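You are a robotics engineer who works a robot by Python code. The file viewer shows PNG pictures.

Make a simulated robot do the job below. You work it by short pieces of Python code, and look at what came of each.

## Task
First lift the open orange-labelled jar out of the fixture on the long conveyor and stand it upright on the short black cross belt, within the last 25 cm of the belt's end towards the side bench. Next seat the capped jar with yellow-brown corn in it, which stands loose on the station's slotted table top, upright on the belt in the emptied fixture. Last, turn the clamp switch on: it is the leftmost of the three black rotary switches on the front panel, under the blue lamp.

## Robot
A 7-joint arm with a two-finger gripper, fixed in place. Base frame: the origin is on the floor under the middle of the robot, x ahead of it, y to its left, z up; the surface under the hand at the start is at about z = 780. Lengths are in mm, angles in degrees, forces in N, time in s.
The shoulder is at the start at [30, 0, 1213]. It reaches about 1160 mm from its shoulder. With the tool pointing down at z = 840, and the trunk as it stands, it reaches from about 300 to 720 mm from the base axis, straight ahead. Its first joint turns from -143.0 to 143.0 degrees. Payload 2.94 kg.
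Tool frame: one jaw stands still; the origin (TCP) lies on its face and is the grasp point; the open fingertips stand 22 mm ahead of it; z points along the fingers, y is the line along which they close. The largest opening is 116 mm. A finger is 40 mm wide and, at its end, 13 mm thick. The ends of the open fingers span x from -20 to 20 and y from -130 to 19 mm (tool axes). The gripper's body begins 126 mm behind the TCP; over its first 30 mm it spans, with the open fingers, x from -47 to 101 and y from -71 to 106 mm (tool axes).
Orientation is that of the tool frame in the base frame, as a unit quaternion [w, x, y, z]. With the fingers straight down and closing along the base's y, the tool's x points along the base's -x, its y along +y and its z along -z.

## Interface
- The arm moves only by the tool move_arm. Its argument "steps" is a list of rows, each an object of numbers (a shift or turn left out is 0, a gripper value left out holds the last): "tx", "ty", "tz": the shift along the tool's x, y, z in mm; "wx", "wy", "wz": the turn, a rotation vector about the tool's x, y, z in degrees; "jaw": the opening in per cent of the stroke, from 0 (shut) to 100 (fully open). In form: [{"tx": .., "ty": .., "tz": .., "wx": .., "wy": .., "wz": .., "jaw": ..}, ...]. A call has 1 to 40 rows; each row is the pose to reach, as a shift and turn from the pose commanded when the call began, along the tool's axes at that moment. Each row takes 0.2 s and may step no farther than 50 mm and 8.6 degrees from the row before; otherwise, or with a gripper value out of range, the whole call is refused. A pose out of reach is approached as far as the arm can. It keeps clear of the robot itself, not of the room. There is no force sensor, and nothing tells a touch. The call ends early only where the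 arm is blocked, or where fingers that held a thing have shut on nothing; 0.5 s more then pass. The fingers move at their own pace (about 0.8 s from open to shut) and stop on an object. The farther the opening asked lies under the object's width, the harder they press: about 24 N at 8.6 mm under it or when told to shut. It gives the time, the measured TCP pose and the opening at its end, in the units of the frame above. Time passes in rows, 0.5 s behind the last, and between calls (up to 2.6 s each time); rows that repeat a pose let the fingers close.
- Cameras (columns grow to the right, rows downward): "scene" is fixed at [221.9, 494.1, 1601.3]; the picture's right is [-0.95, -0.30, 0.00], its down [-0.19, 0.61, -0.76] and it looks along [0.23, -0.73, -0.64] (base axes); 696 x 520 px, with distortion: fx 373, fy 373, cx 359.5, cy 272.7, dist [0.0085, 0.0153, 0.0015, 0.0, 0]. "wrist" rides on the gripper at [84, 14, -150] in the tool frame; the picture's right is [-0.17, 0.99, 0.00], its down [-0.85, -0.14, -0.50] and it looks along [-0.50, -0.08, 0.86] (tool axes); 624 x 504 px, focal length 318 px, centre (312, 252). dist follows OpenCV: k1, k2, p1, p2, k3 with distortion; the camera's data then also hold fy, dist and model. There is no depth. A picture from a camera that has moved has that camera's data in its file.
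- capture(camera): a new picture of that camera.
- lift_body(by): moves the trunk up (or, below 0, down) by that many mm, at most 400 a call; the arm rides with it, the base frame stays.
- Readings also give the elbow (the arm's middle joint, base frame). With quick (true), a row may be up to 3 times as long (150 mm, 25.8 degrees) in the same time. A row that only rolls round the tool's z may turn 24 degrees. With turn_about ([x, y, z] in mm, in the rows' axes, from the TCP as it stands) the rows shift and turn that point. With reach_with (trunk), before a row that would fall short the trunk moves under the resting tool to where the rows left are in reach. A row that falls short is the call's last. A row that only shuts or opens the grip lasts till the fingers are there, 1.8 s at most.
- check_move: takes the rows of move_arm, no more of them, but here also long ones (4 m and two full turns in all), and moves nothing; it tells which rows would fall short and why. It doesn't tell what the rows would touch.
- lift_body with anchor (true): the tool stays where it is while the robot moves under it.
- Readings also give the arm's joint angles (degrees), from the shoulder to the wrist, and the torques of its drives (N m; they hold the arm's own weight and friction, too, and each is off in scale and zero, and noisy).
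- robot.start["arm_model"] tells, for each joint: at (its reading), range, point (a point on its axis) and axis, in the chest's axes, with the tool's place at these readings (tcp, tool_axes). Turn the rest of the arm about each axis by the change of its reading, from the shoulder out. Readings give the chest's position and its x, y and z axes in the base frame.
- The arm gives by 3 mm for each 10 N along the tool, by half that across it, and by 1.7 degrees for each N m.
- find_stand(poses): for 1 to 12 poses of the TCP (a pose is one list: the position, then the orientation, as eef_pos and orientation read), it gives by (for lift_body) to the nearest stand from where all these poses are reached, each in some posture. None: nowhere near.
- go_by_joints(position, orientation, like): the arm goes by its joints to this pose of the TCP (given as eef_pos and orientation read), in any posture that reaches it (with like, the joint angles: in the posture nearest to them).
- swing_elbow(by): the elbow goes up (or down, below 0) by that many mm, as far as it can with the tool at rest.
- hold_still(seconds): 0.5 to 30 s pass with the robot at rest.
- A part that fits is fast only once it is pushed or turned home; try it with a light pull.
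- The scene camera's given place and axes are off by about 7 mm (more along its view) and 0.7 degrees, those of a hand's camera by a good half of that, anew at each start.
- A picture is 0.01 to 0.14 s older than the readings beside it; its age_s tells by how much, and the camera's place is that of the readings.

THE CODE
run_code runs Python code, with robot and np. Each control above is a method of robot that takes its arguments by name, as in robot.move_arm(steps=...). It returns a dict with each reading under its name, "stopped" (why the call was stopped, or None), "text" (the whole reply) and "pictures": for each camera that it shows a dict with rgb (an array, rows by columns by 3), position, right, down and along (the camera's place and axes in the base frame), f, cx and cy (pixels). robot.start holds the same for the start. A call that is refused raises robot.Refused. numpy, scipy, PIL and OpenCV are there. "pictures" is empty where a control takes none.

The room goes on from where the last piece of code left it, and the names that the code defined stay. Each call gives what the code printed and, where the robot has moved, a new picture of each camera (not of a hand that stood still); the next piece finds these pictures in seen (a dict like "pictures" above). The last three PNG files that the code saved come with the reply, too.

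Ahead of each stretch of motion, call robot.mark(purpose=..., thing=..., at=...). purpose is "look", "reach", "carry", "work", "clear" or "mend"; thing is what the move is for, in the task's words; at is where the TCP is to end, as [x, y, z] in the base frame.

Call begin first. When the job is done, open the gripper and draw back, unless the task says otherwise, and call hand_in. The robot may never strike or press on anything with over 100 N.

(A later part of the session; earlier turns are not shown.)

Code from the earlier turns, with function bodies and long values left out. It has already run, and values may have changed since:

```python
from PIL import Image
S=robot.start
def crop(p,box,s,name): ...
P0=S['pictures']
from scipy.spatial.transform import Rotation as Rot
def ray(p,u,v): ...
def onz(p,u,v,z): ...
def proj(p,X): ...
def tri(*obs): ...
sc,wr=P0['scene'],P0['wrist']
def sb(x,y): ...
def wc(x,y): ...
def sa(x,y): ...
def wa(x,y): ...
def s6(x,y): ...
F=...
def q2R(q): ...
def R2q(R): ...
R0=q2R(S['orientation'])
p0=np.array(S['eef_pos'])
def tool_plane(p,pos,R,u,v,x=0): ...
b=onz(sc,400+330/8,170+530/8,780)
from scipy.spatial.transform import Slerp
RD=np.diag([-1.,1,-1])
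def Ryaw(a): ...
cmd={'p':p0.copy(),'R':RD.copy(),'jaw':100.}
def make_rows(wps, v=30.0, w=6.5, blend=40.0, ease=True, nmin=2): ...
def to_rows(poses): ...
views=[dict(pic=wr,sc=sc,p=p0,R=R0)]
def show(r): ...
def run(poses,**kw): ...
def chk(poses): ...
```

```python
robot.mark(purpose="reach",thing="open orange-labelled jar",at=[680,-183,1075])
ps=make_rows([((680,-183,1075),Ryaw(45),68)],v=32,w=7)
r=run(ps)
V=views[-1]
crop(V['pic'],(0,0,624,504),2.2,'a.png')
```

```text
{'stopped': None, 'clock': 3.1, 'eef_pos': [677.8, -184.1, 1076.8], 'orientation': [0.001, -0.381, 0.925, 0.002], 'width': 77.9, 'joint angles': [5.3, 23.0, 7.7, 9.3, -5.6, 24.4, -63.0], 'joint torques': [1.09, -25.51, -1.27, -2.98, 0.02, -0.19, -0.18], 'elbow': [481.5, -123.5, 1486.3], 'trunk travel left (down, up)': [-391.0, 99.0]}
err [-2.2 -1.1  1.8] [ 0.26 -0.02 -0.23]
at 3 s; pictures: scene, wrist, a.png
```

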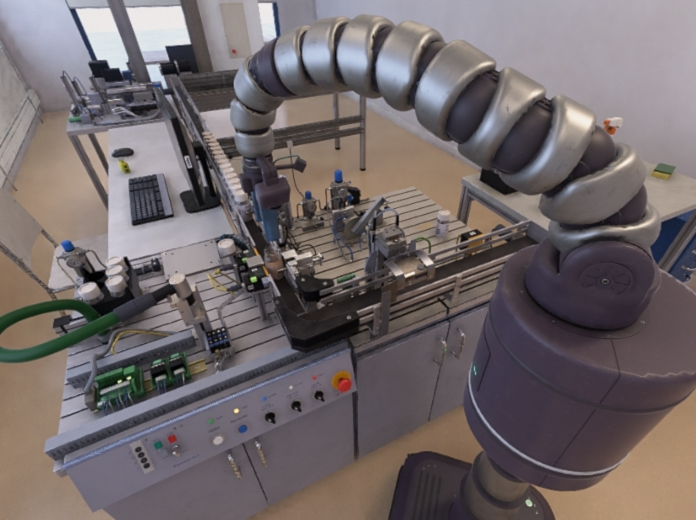

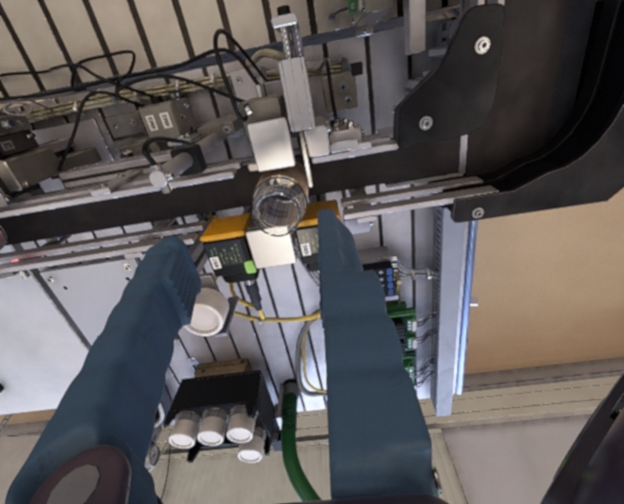

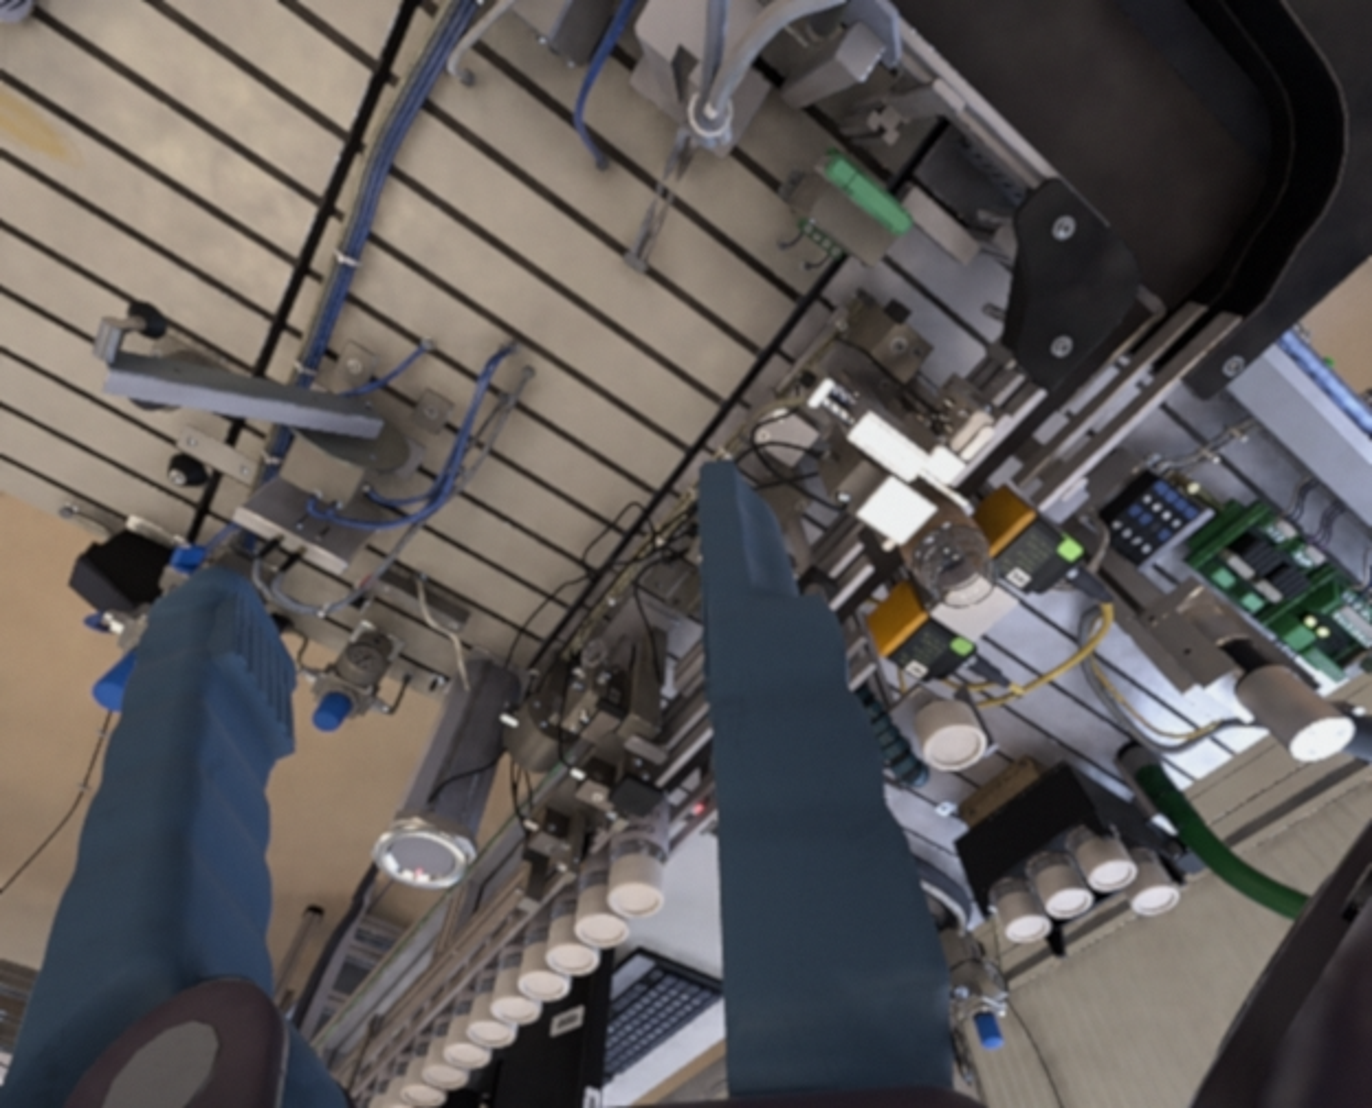

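```python
def snap():
    a=robot.capture(camera='wrist');b=robot.capture(camera='scene')
    V=dict(pic=a['pictures']['wrist'],sc=b['pictures']['scene'],p=np.array(a['eef_pos']),R=q2R(a['orientation']),w=a['width'],j=a['joint angles'])
    views.append(V);print(len(views)-1,a['clock'],a['eef_pos'],a['orientation'],a['width'],'err',V['p']-cmd['p'])
    return V
a=robot.capture(camera='wrist');print(a['text']);print(a.keys())
print({k:v for k,v in seen['wrist'].items() if k!='rgb'})
print({k:v for k,v in a['pictures']['wrist'].items() if k!='rgb'})
crop(seen['wrist'],(190,100,370,290),7,'a.png')
crop(seen['wrist'],(0,0,624,504),2.2,'b.png')
crop(seen['scene'],(220,150,340,310),8,'c.png')
```

```text
taken
dict_keys(['stopped', 'text', 'taken', 'pictures'])
{'position': array([ 607.6, -232.9, 1227.9]), 'right': array([-0.58,  0.82,  0.  ]), 'down': array([0.7, 0.5, 0.5]), 'along': array([ 0.41,  0.29, -0.86]), 'f': 318.4, 'cx': 312.0, 'cy': 252.0, 'age_s': 0.113}
{'position': array([ 607.6, -232.9, 1227.9]), 'right': array([-0.58,  0.82,  0.  ]), 'down': array([0.7, 0.5, 0.5]), 'along': array([ 0.41,  0.29, -0.86]), 'f': 318.4, 'cx': 312.0, 'cy': 252.0, 'age_s': 0.113}
at 3 s; pictures: a.png, b.png, c.png
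```

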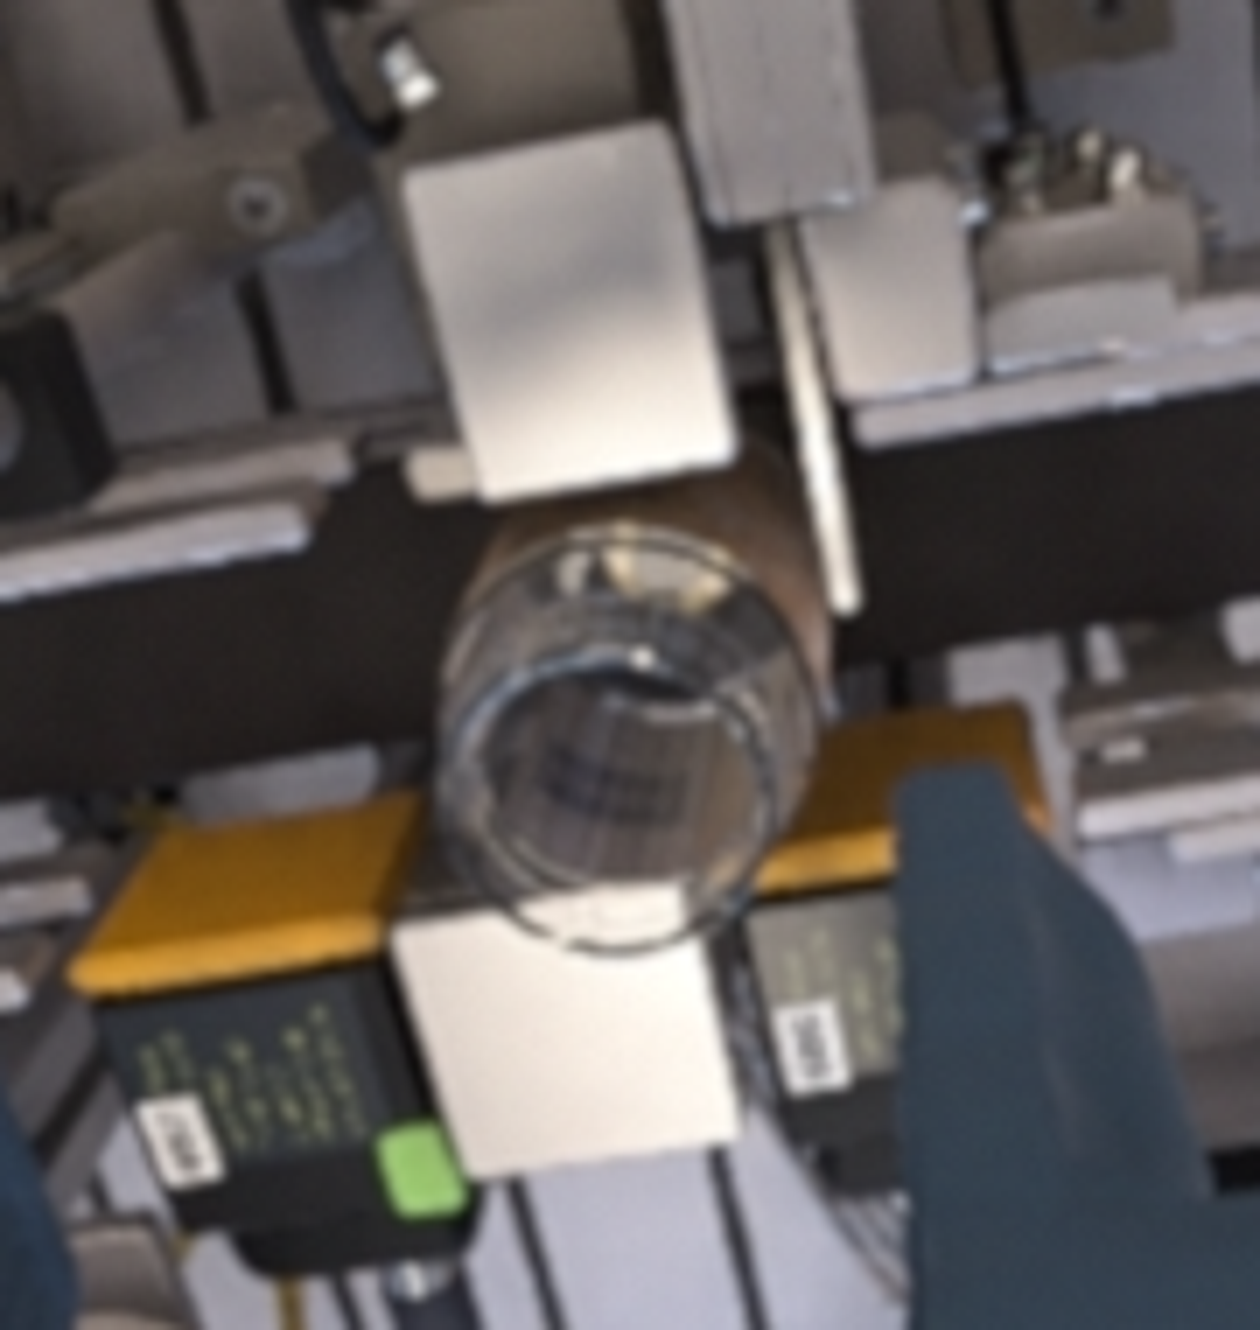

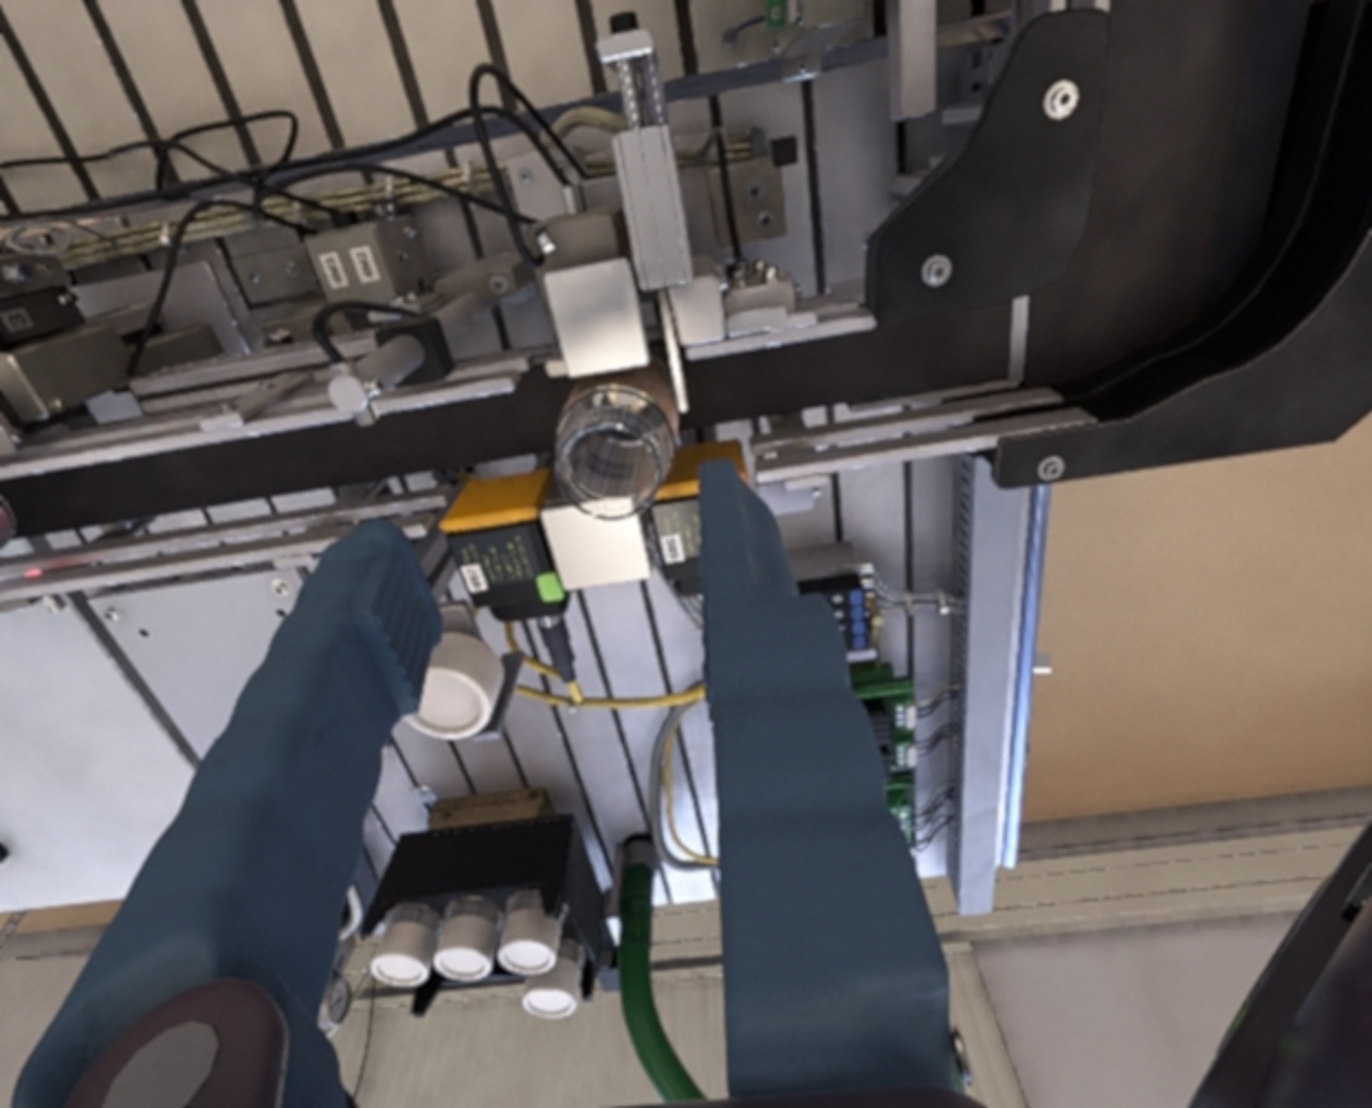

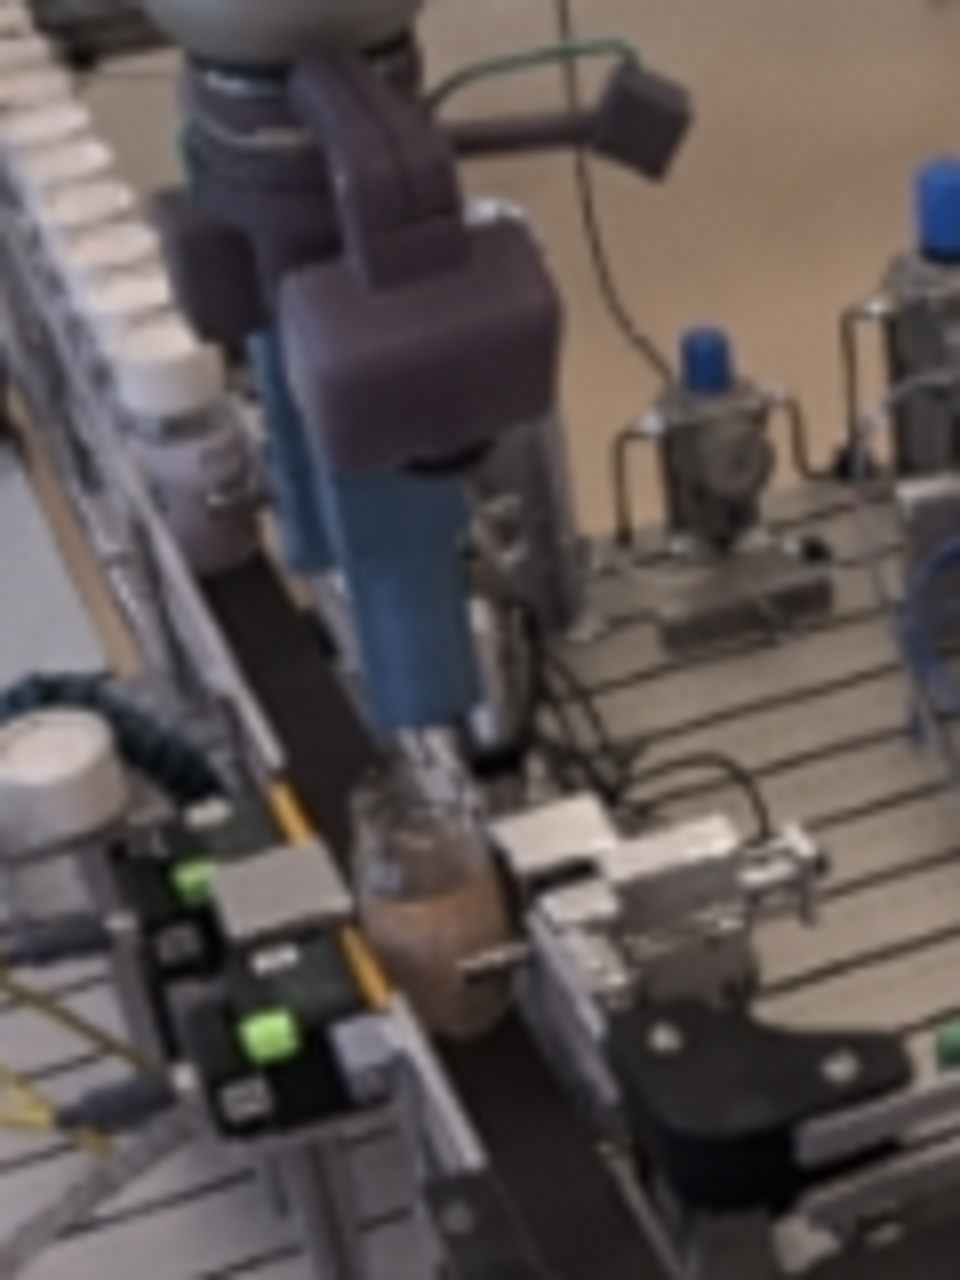

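```python
from scipy.optimize import least_squares
views=[dict(pic=wr,sc=sc,p=p0,R=R0)]
last={'r':r}
def run(poses,**kw):
    r=robot.move_arm(steps=to_rows(poses),**kw)
    cmd['p'],cmd['R'],cmd['jaw']=poses[-1]
    show(r);last['r']=r
    print('err',np.array(r['eef_pos'])-cmd['p'],Rot.from_matrix(q2R(r['orientation'])@cmd['R'].T).as_rotvec(degrees=True))
    if r['stopped']: print(r['text'])
    return r
def camR(p): return np.stack([p['right'],p['down'],p['along']],1)
Rtc=R0.T@camR(wr);ttc=R0.T@(wr['position']-p0)
def snap():
    a=robot.capture(camera='wrist')['pictures']['wrist'];b=robot.capture(camera='scene')['pictures']['scene'];r=last['r']
    R=camR(a)@Rtc.T;p=a['position']-R@ttc
    V=dict(pic=a,sc=b,p=p,R=R,w=r['width'],j=r['joint angles'])
    views.append(V);print('view',len(views)-1,'tcp from cam',p,'err',p-cmd['p'],Rot.from_matrix(R@cmd['R'].T).as_rotvec(degrees=True))
    return V
V=snap();print(ttc,Rtc)
# observations: name -> list of (view index or 's', u, v)
OB={}
def add(n,k,u,v): OB.setdefault(n,{})[k]=(u,v)
for n,(a,b) in F.items():
    if n in('jar mouth','green','foot','blue'): continue
    add(n,'s',a[1],a[2]);add(n,0,b[1],b[2])
def addc(k,box,s,d):
    for n,(x,y) in d.items(): add(n,k,box[0]+x/s,box[1]+y/s)
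addc(1,(190,100),7,dict(wp1=(483,503),wp2=(405,178),wp3=(665,120),wp4=(737,458),gp2=(388,925),gp1=(470,1180),gp4=(740,1135),led2=(422,1170),l4=(180,1140),l5=(812,1047),pin=(848,606)))
addc(0,(360,170),6,dict(l4=(340,808),l5=(617,557)))
addc('s',(205,225),11,dict(l4=(450,293),l5=(545,493),pin=(803,503)))
addc(1,(0,0),2.2,dict(screw1=(936,270),screw2=(1050,467),screw3=(1061,99),cap=(445,702),t1=(400,968),t2=(462,962),t3=(527,957),t4=(550,1001)))
addc(0,(0,0),2.2,dict(t1=(1026,925),t2=(1068,902),t3=(1112,873),t4=(1155,898)))
addc('s',(0,0),2.2,dict(t1=(255,577),t2=(254,597),t3=(254,619),t4=(196,636)))
def corr(p,x):
    q=dict(p);R=camR(p);q['position']=p['position']+R@x[:3]
    R=R@Rot.from_rotvec(x[3:6],degrees=True).as_matrix();q['right'],q['down'],q['along']=R.T
    return q
CAL={'w':np.zeros(6),'s':np.zeros(6)}
def cam(k,cal=None):
    cal=cal or CAL
    return corr(sc,cal['s']) if k=='s' else corr(views[k]['pic'],cal['w'])
PT={};ZK={}
def BA(verbose=True):
    names=[n for n in OB if len(OB[n])>1]
    X0=np.array([tri(*[(cam(k),*uv) for k,uv in OB[n].items()])[0] for n in names])
    keys=list({k for n in names for k in OB[n]})
    idx={k:[i for i,n in enumerate(names) if k in OB[n]] for k in keys}
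    uv={k:np.array([OB[names[i]][k] for i in idx[k]]) for k in keys}
    def res(x):
        cal={'w':x[:6],'s':x[6:12]};X=x[12:].reshape(-1,3)
        out=[x[:3]/2.5,x[3:6]/0.3,x[6:9]/np.array([5,5,8]),x[9:12]/0.5]
        for k in keys: out.append(((np.atleast_2d(proj(cam(k,cal),X[idx[k]]))-uv[k])/0.5).ravel())
        return np.concatenate(out)
    s=least_squares(res,np.r_[CAL['w'],CAL['s'],X0.ravel()],loss='soft_l1',f_scale=2)
    CAL['w'],CAL['s']=s.x[:6],s.x[6:12]
    sd=np.sqrt(np.diag(np.linalg.pinv(s.jac.T@s.jac)))
    print(CAL,'sd',sd[:12])
    for i,n in enumerate(names):
        PT[n]=s.x[12+3*i:15+3*i]
        if verbose: print(n,PT[n],[(k,round(float(np.linalg.norm(proj(cam(k),PT[n])-OB[n][k])),1)) for k in OB[n]])
BA()
```

```text
view 1 tcp from cam [ 678.52 -183.16 1077.07] err [-1.48 -0.16  2.07] [ 0.07 -0.11 -0.14]
[  85.     14.7  -151.03] [[-0.17 -0.85 -0.5 ]
 [ 0.99 -0.14 -0.08]
 [-0.   -0.5   0.86]]
{'w': array([-2.97, -1.06, -1.17,  0.63, -0.11, -0.06]), 's': array([ 0.6 ,  2.55, -0.12, -0.08, -0.6 ,  0.2 ])} sd [1.77 1.73 2.32 0.22 0.14 0.22 3.87 3.88 5.82 0.22 0.24 0.23]
led1 [ 721.48 -121.43  954.24] [('s', 0.6), (0, 0.3)]
led2 [ 786.95 -186.87  954.06] [('s', 0.1), (0, 0.5), (1, 0.3)]
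cap [ 845.66 -201.37  987.67] [('s', 0.6), (0, 0.4), (1, 0.4)]
wp1 [ 693.13 -229.9   965.69] [('s', 0.2), (0, 0.2), (1, 0.1)]
wp2 [ 666.37 -255.29  968.23] [('s', 0.5), (0, 0.4), (1, 0.1)]
wp3 [ 645.11 -235.06  968.67] [('s', 0.6), (0, 0.6), (1, 0.3)]
wp4 [ 671.12 -208.47  966.76] [('s', 0.7), (0, 0.3), (1, 0.1)]
gp1 [ 779.22 -181.73  961.05] [('s', 0.2), (0, 0.6), (1, 0.3)]
gp2 [ 750.96 -211.03  961.16] [('s', 0.3), (0, 0.3), (1, 0.2)]
gp4 [ 751.37 -154.11  960.33] [('s', 0.1), (0, 0.4), (1, 0.3)]
screw1 [ 586.14 -145.17  966.92] [('s', 0.5), (0, 0.3), (1, 0.1)]
screw2 [612.61 -53.23 965.58] [('s', 0.3), (0, 0.3), (1, 0.3)]
screw3 [ 527.6  -149.26  966.39] [('s', 0.2), (0, 0.2), (1, 0.1)]
tube [ 893.04 -600.8   988.96] [('s', 0.2), (0, 0.1)]
cap1 [ 943.89 -443.86 1008.6 ] [('s', 0.1), (0, 0.1)]
cyl [ 831.63    1.61 1028.82] [('s', 0.4), (0, 0.2)]
l4 [ 800.64 -218.33  956.68] [(1, 0.2), (0, 0.3), ('s', 0.2)]
l5 [ 735.55 -153.43  956.87] [(1, 0.3), (0, 0.3), ('s', 0.1)]
pin [ 684.37 -183.17  943.12] [(1, 0.2), ('s', 0.6)]
t1 [1173.98 -103.34  919.56] [(1, 0.6), (0, 0.4), ('s', 0.5)]
t2 [1139.72  -67.77  920.56] [(1, 0.2), (0, 0.3), ('s', 0.1)]
t3 [1103.16  -31.8   921.47] [(1, 0.2), (0, 0.4), ('s', 0.2)]
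t4 [1147.13   13.11  920.89] [(1, 0.2), (0, 0.2), ('s', 0.0)]
at 3 s; pictures: none, as the robot has not moved
```

```python
from PIL import ImageDraw
e1=np.array([1,1,0])/2**.5;e2=np.array([-1,1,0])/2**.5;ez=np.array([0,0,1.])
def st(X): X=np.array(X);return np.array([X@e1,X@e2,X[2]])
def un(a,b,z): return a*e1+b*e2+z*ez
for n in('wp1','wp4','gp2','gp4','pin','cap1','l4','l5','screw1','screw2','screw3'):print(n,st(PT[n]))
m=tri((cam(1),190+617/7,100+805/7),(cam(0),360+468/6,170+568/6),(cam('s'),205+728/11,225+280/11));print(m,st(m[0]))
def circ(c,r,R=np.eye(3),n=60):
    t=np.linspace(0,2*np.pi,n);return np.array(c)+r*(np.outer(np.cos(t),R[:,0])+np.outer(np.sin(t),R[:,1]))
def over(p,box,s,curves,name=None,rgb=None,gam=1):
    a=p['rgb'] if rgb is None else rgb
    if gam!=1:a=(255*(a/255.)**gam).astype(np.uint8)
    im=Image.fromarray(a).crop(box);im=im.resize((int(im.width*s),int(im.height*s)),Image.BICUBIC);d=ImageDraw.Draw(im)
    cols=['red','lime','cyan','yellow','magenta','orange']
    for i,c in enumerate(curves):
        uv=(np.atleast_2d(proj(p,c))-box[:2])*s
        if len(uv)==1: d.ellipse([*(uv[0]-3),*(uv[0]+3)],outline=cols[i%6])
        else: d.line([tuple(x) for x in uv],fill=cols[i%6],width=1)
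    if name: im.save(name)
    return im
J=m[0].copy()
cv=[circ(J,18),circ([J[0],J[1],J[2]-28],23),circ([J[0],J[1],J[2]-103],23)]
over(cam(1),(230,140,340,260),9,cv,'a.png');over(cam(0),(395,205,475,295),11,cv,'b.png');over(cam('s'),(245,235,305,295),15,cv,'c.png')
```

```text
wp1 [ 327.55 -652.68  965.69]
wp4 [ 327.14 -621.97  966.76]
gp2 [ 381.79 -680.23  961.16]
gp4 [ 422.33 -640.27  960.33]
pin [ 354.41 -613.44  943.12]
cap1 [ 353.57 -981.29 1008.6 ]
l4 [ 411.75 -720.52  956.68]
l5 [ 411.62 -628.6   956.87]
screw1 [ 311.82 -517.12  966.92]
screw2 [ 395.54 -470.82  965.58]
screw3 [ 267.53 -478.61  966.39]
(array([ 704.9, -201.6,  995.3]), [0.9, 1.5, 0.9]) [ 355.89 -640.99  995.3 ]
at 3 s; pictures: a.png, b.png, c.png
```

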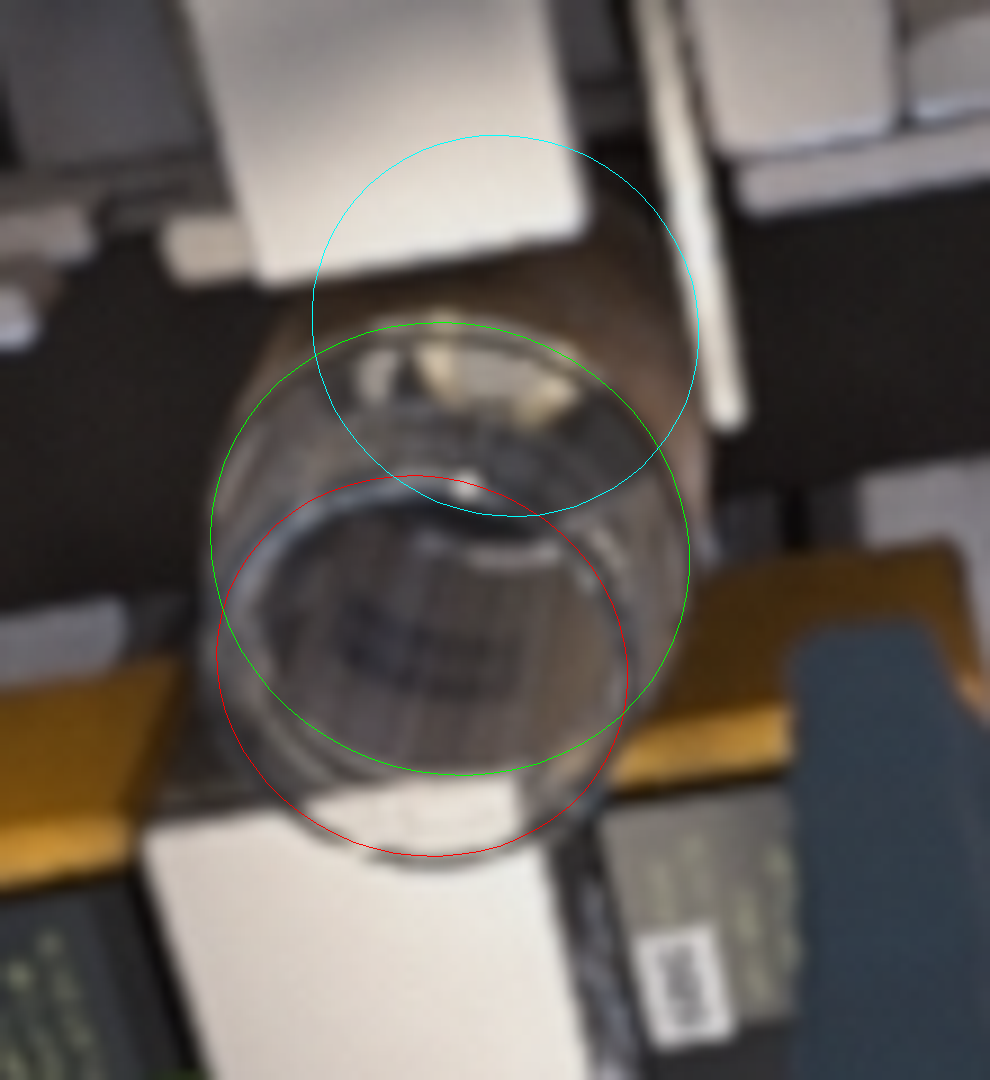

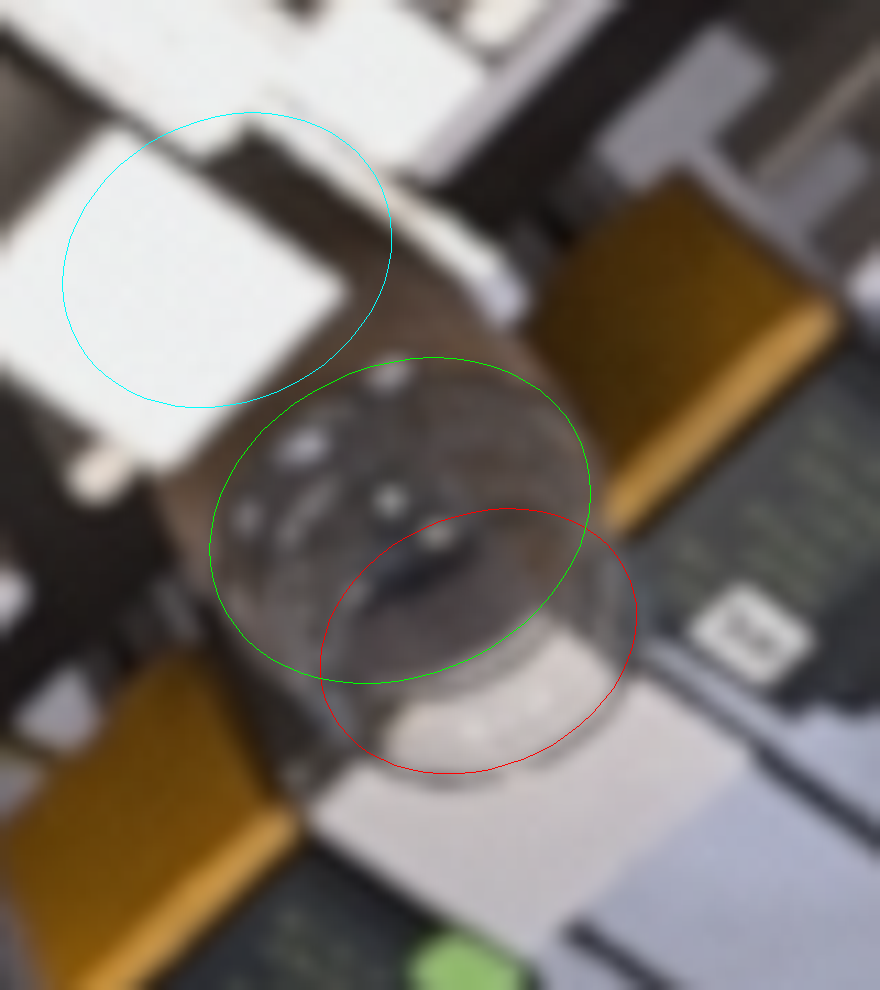

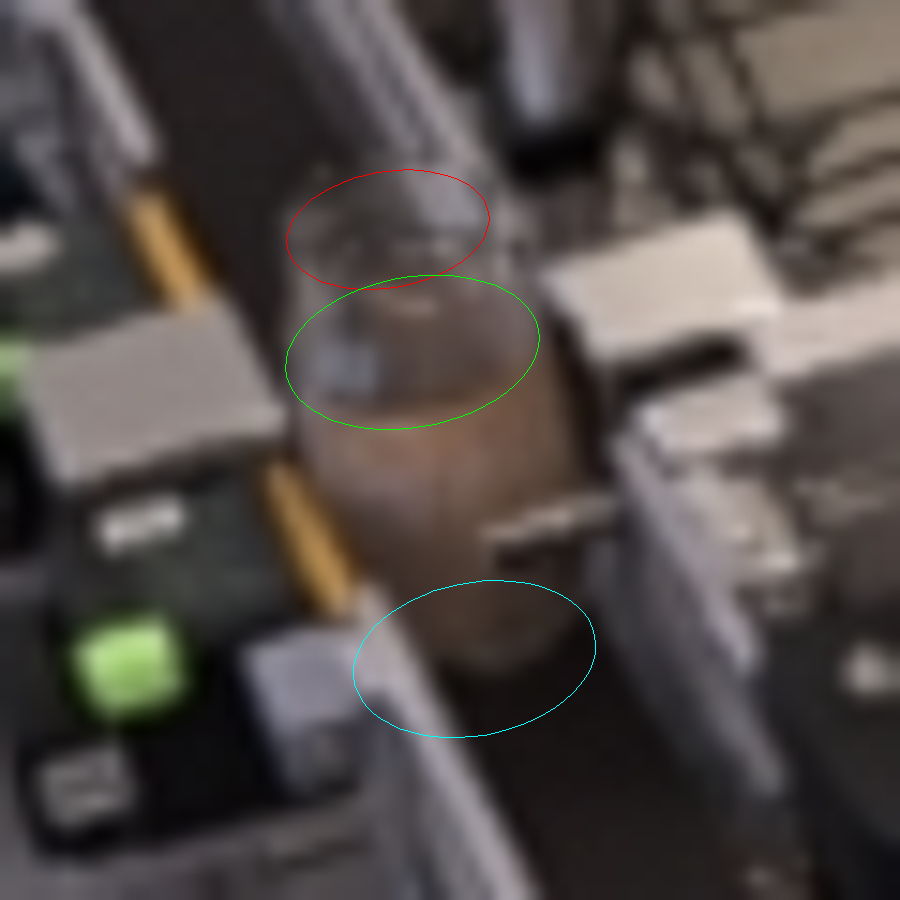

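```python
def line_tri(obs,d):
    # intersect rays as seen along direction d
    d=np.array(d,float);A=[];b=[]
    for p,u,v in obs:
        o,r=ray(p,u,v);n=np.cross(r,d);n/=np.linalg.norm(n);A.append(n);b.append(n@o)
    A.append(d);b.append(0);A=np.array(A);b=np.array(b)
    X=np.linalg.lstsq(A,b,rcond=None)[0];return st(X),(A@X-b)
print('belt edge',line_tri([(cam(1),190+1000/7,100+645/7),(cam(1),190+300/7,100+755/7),(cam(0),360+600/6,170+222/6),(cam(0),360+720/6,170+103/6)],e2))
x=tri((cam(1),1020/2.2,297/2.2),(cam('s'),190+700/6,160+915/6));print(x,st(x[0]))
print('strip',line_tri([(cam(1),1020/2.2,300/2.2),(cam(1),1017/2.2,375/2.2),(cam('s'),190+690/6,160+918/6),(cam('s'),190+650/6,160+932/6)],e1))
print('corn base',onz(cam('s'),400+330/8,170+530/8,780))
for k,pts in((0,{'pad tip':(255,590),'pad a':(213,635),'pad b':(293,660),'pad c':(293,750),'tip':(235,568)}),(1,{'pad tip':(405,540),'pad a':(360,600),'pad b':(440,620),'pad c':(412,712),'tip':(385,521),'fix':(701,470),'fix2':(706,650),'fix3':(720,800),'fix4':(727,1080)})):
    for n,(u,v) in pts.items(): print(k,n,[tool_plane(cam(k),views[k]['p'],views[k]['R'],u/2.2,v/2.2,x) for x in(-15,10,15,20)])
over(cam(1),(110,190,400,400),4.5,[],'a.png',gam=0.6)
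over(cam(0),(30,190,400,400),3.5,[],'b.png',gam=0.6)
J=un(355.3,-641.5,998)
cv=[circ(J,18),circ([J[0],J[1],J[2]-18],18),circ([J[0],J[1],J[2]-32],25),circ([J[0],J[1],910],25)]
ims=[over(cam(1),(230,140,340,260),6,cv,gam=.7),over(cam(0),(395,205,475,295),8,cv,gam=.7),over(cam('s'),(250,235,295,295),12,cv,gam=.7)]
def side(ims,name):
    W=Image.new('RGB',(sum(i.width for i in ims),max(i.height for i in ims)));x=0
    for i in ims: W.paste(i,(x,0));x+=i.width
    W.save(name)
side(ims,'c.png')
```

```text
belt edge (array([376.14,  -0.  , 905.38]), array([-0.31,  0.3 ,  0.07, -0.07, -0.  ]))
(array([563.7, -89.3, 908.5]), [4.8, 4.8]) [ 335.45 -461.74  908.5 ]
strip (array([  -0.  , -461.93,  906.57]), array([-0.35,  0.35,  0.07, -0.07, -0.  ]))
corn base [ 294.13 -724.73  780.  ]
0 pad tip [array([ -15.  , -153.92,   49.75]), array([  10.  , -113.23,    0.42]), array([  15.  , -105.1 ,   -9.45]), array([ 20.  , -96.96, -19.32])]
0 pad a [array([ -15. , -152.8,   23.7]), array([  10.  , -112.39,  -19.25]), array([  15.  , -104.31,  -27.84]), array([ 20.  , -96.23, -36.43])]
0 pad b [array([ -15.  , -116.22,    3.68]), array([ 10.  , -84.78, -34.36]), array([ 15.  , -78.49, -41.97]), array([ 20.  , -72.2 , -49.58])]
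0 pad c [array([-15.  , -96.86, -33.55]), array([ 10.  , -70.17, -62.47]), array([ 15.  , -64.83, -68.25]), array([ 20.  , -59.49, -74.03])]
0 tip [array([ -15.  , -173.26,   69.82]), array([  10.  , -127.83,   15.56]), array([  15.  , -118.75,    4.71]), array([  20.  , -109.67,   -6.14])]
1 pad tip [array([ -15.  , -108.46,   71.69]), array([ 10.  , -78.93,  16.97]), array([ 15.  , -73.02,   6.03]), array([ 20.  , -67.12,  -4.91])]
1 pad a [array([ -15.  , -108.77,   32.25]), array([ 10.  , -79.16, -12.8 ]), array([ 15.  , -73.24, -21.81]), array([ 20.  , -67.32, -30.82])]
1 pad b [array([-15.  , -76.69,  13.74]), array([ 10.  , -54.95, -26.77]), array([ 15.  , -50.6 , -34.87]), array([ 20.  , -46.25, -42.97])]
1 pad c [array([-15.  , -71.05, -25.54]), array([ 10.  , -50.69, -56.42]), array([ 15.  , -46.62, -62.59]), array([ 20.  , -42.55, -68.77])]
1 tip [array([ -15.  , -124.09,   92.04]), array([ 10.  , -90.73,  32.33]), array([ 15.  , -84.05,  20.39]), array([ 20.  , -77.38,   8.45])]
1 fix [array([-15.  ,   0.42,  93.84]), array([10.  ,  3.26, 33.7 ]), array([15.  ,  3.83, 21.67]), array([20.  ,  4.4 ,  9.64])]
1 fix2 [array([-15.  ,  -0.37, -16.86]), array([ 10.  ,   2.67, -49.86]), array([ 15.  ,   3.27, -56.47]), array([ 20.  ,   3.88, -63.07])]
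1 fix3 [array([-15.  ,   1.12, -62.08]), array([ 10.  ,   3.79, -84.  ]), array([ 15.  ,   4.32, -88.38]), array([ 20.  ,   4.86, -92.77])]
1 fix4 [array([ -15.  ,    0.15, -106.76]), array([  10.  ,    3.06, -117.73]), array([  15.  ,    3.64, -119.92]), array([  20.  ,    4.22, -122.11])]
at 3 s; pictures: a.png, b.png, c.png
```

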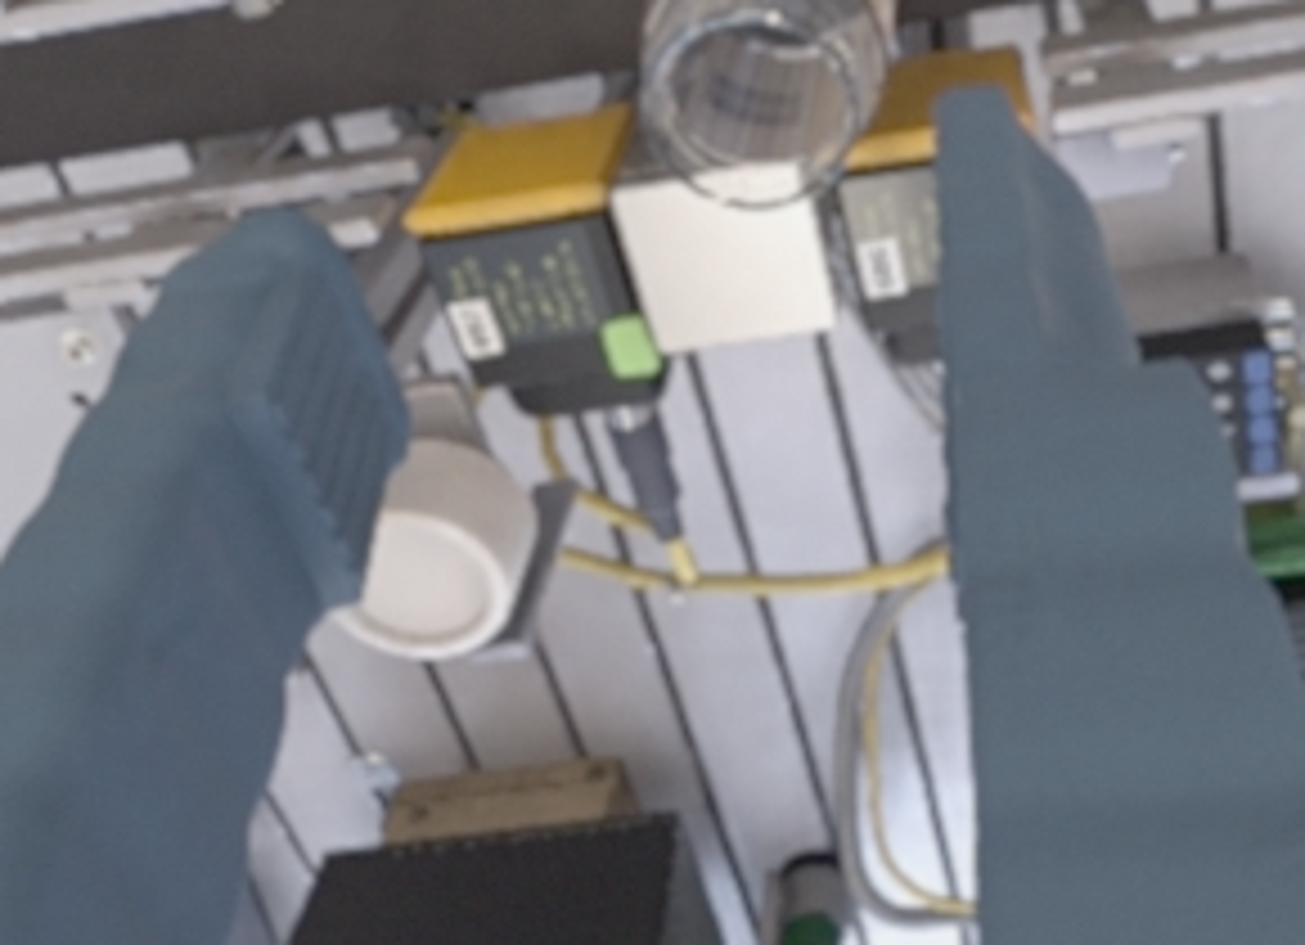

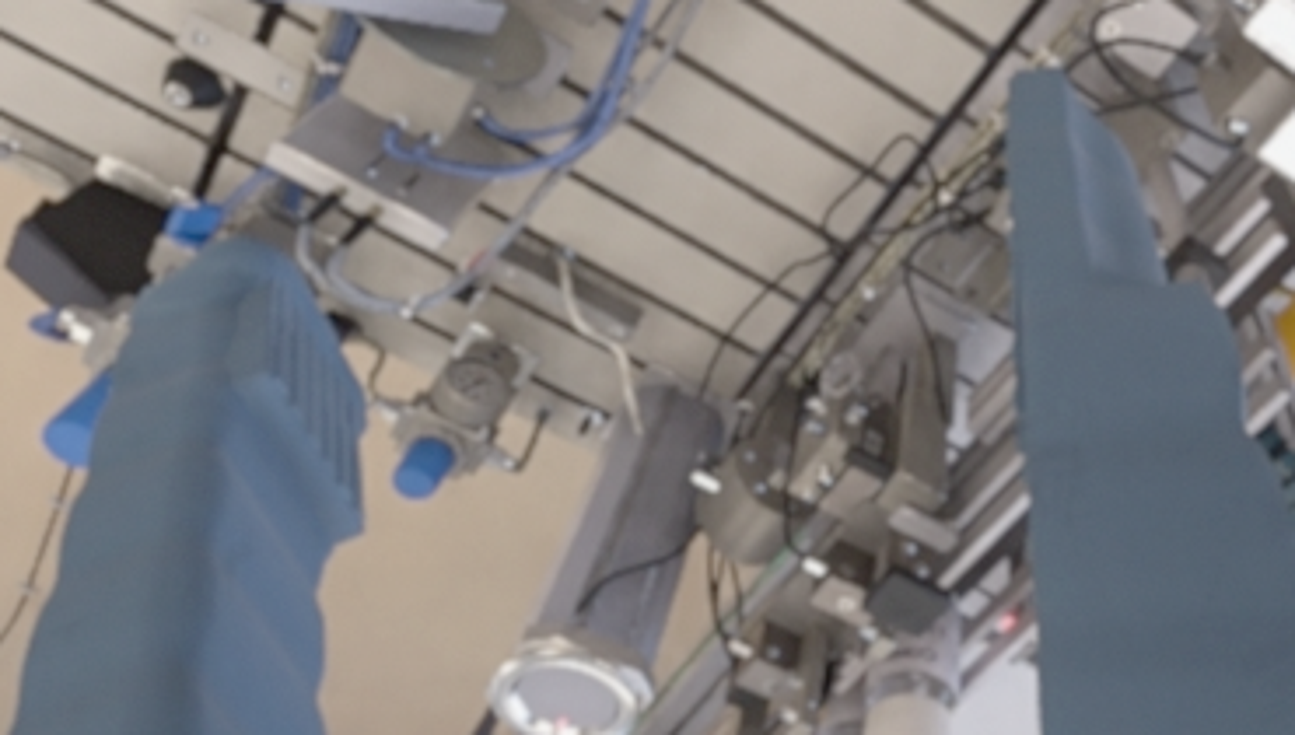

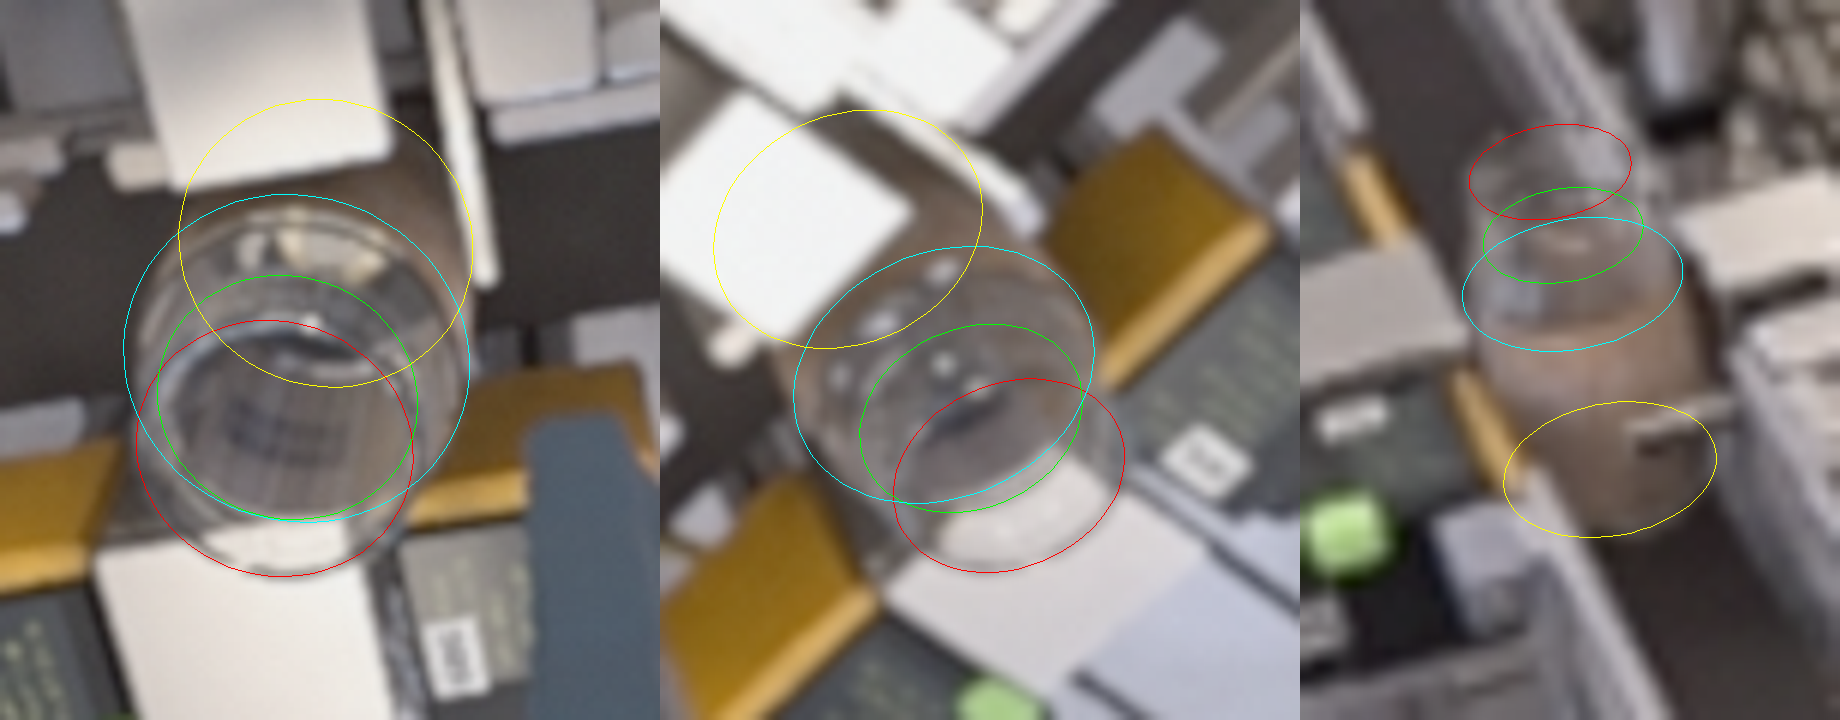

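```python
KN=[(1,(0,13,22),(220+422/8,150+728/8)),(0,(0,13,22),(290+368/8,70+875/8))]
for k,t,uv in KN: print(proj(cam('s'),views[k]['p']+views[k]['R']@np.array(t)),uv)
add('jar',1,230+421/9,140+672/9);add('jar',0,395+478/11,205+650/11);add('jar','s',245+385/15,235+218/15)
def BA(verbose=True,vp=0.4,vr=0.08):
    names=[n for n in OB if len(OB[n])>1]
    X0=np.array([tri(*[(cam(k),*uv) for k,uv in OB[n].items()])[0] for n in names])
    keys=list({k for n in names for k in OB[n]})
    idx={k:[i for i,n in enumerate(names) if k in OB[n]] for k in keys}
    uv={k:np.array([OB[names[i]][k] for i in idx[k]]) for k in keys}
    zi=[(names.index(n),z) for n,z in ZK.items() if n in names]
    def res(x):
        cal={'w':x[:6],'s':x[6:12]};X=x[12:].reshape(-1,3)
        out=[x[:3]/3,x[3:6]/0.35,x[6:9]/np.array([5,5,8]),x[9:12]/0.5]
        for k in keys: out.append(((np.atleast_2d(proj(cam(k,cal),X[idx[k]]))-uv[k])/0.5).ravel())
        c1=cam(1,cal);cs=cam('s',cal)
        out.append([(tool_plane(c1,views[1]['p'],views[1]['R'],u/2.2,v/2.2,17)[1]-0.5)/0.7 for u,v in((701,490),(704,620))])
        for k,t,q in KN: out.append((proj(cs,views[k]['p']+views[k]['R']@np.array(t))-q)/np.array([0.6,1.2]))
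        out.append([(X[i,2]-z)/3 for i,z in zi])
        return np.concatenate(out)
    s=least_squares(res,np.r_[CAL['w'],CAL['s'],X0.ravel()],loss='soft_l1',f_scale=2)
    CAL['w'],CAL['s']=s.x[:6],s.x[6:12]
    sd=np.sqrt(np.diag(np.linalg.pinv(s.jac.T@s.jac)))
    print(CAL,'sd',sd[:12],'cost',s.cost)
    for i,n in enumerate(names):
        PT[n]=s.x[12+3*i:15+3*i]
        if verbose is True or (verbose and n in verbose): print(n,PT[n],st(PT[n]),[(k,round(float(np.linalg.norm(proj(cam(k),PT[n])-OB[n][k])),1)) for k in OB[n]])
BA(['jar','wp1','wp4','gp2','pin','screw1','screw2','screw3','cap1'])
```

```text
[274.34 240.05] (272.75, 241.0)
[335.26 178.89] (336.0, 179.375)
{'w': array([-5.66, -1.55, -2.47,  0.5 , -0.16,  0.21]), 's': array([ 1.36,  2.07, -1.15, -0.11, -0.65,  0.46])} sd [0.6  1.59 1.91 0.19 0.14 0.2  3.91 3.78 5.02 0.22 0.24 0.18] cost 23.093985269401422
wp1 [ 694.72 -232.34  964.64] [ 326.95 -655.53  964.64] [('s', 0.2), (0, 0.2), (1, 0.2)]
wp4 [ 672.64 -210.65  965.73] [ 326.68 -624.58  965.73] [('s', 0.7), (0, 0.2), (1, 0.1)]
gp2 [ 753.   -213.6   960.32] [ 381.42 -683.49  960.32] [('s', 0.3), (0, 0.3), (1, 0.2)]
screw1 [ 587.3  -146.51  965.95] [ 311.69 -518.88  965.95] [('s', 0.5), (0, 0.4), (1, 0.2)]
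screw2 [614.31 -54.22 965.06] [ 396.05 -472.72  965.06] [('s', 0.1), (0, 0.2), (1, 0.2)]
screw3 [ 528.31 -150.38  965.39] [ 267.24 -479.91  965.39] [('s', 0.3), (0, 0.4), (1, 0.2)]
cap1 [ 946.98 -449.21 1007.54] [ 351.98 -987.25 1007.54] [('s', 0.2), (0, 0.1)]
pin [ 686.09 -185.21  942.27] [ 354.18 -616.1   942.27] [(1, 0.2), ('s', 0.6)]
jar [ 706.08 -204.41  996.33] [ 354.73 -643.82  996.33] [(1, 0.1), (0, 0.1), ('s', 0.4)]
at 3 s; pictures: none, as the robot has not moved
```

```python
off=np.array([-1.5,-0.4,1.8])
g=un(354.7,-621.8,1000)
robot.mark(purpose="reach",thing="open orange-labelled jar",at=[round(float(x)) for x in g])
r=run(make_rows([(g-off+[0,0,30],None,54),(g-off,None,48)],v=25,blend=15))
V=snap()
J=PT['jar']
over(cam(len(views)-1),(150,130,400,340),5,[circ(J,18),circ(J-[0,0,20],18)],'a.png',gam=.8)
over(cam('s'),(230,200,320,300),10,[circ(J,18)],'b.png',rgb=V['sc']['rgb'])
```

```text
{'stopped': None, 'clock': 4.5, 'eef_pos': [689.9, -187.7, 1001.6], 'orientation': [0.001, -0.381, 0.925, 0.003], 'width': 57.1, 'joint angles': [5.7, 26.4, 7.4, 7.6, -2.7, 23.4, -64.1], 'joint torques': [1.23, -24.62, -0.72, -5.73, -0.13, 0.63, -0.18], 'elbow': [500.0, -122.4, 1422.9], 'trunk travel left (down, up)': [-391.0, 99.0]}
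err [-2.09  0.77  3.4 ] [ 0.36  0.03 -0.23]
view 2 tcp from cam [ 691.58 -186.05 1001.68] err [-0.41  2.42  3.48] [ 0.15  0.09 -0.13]
at 4 s; pictures: scene, wrist, a.png, b.png
```

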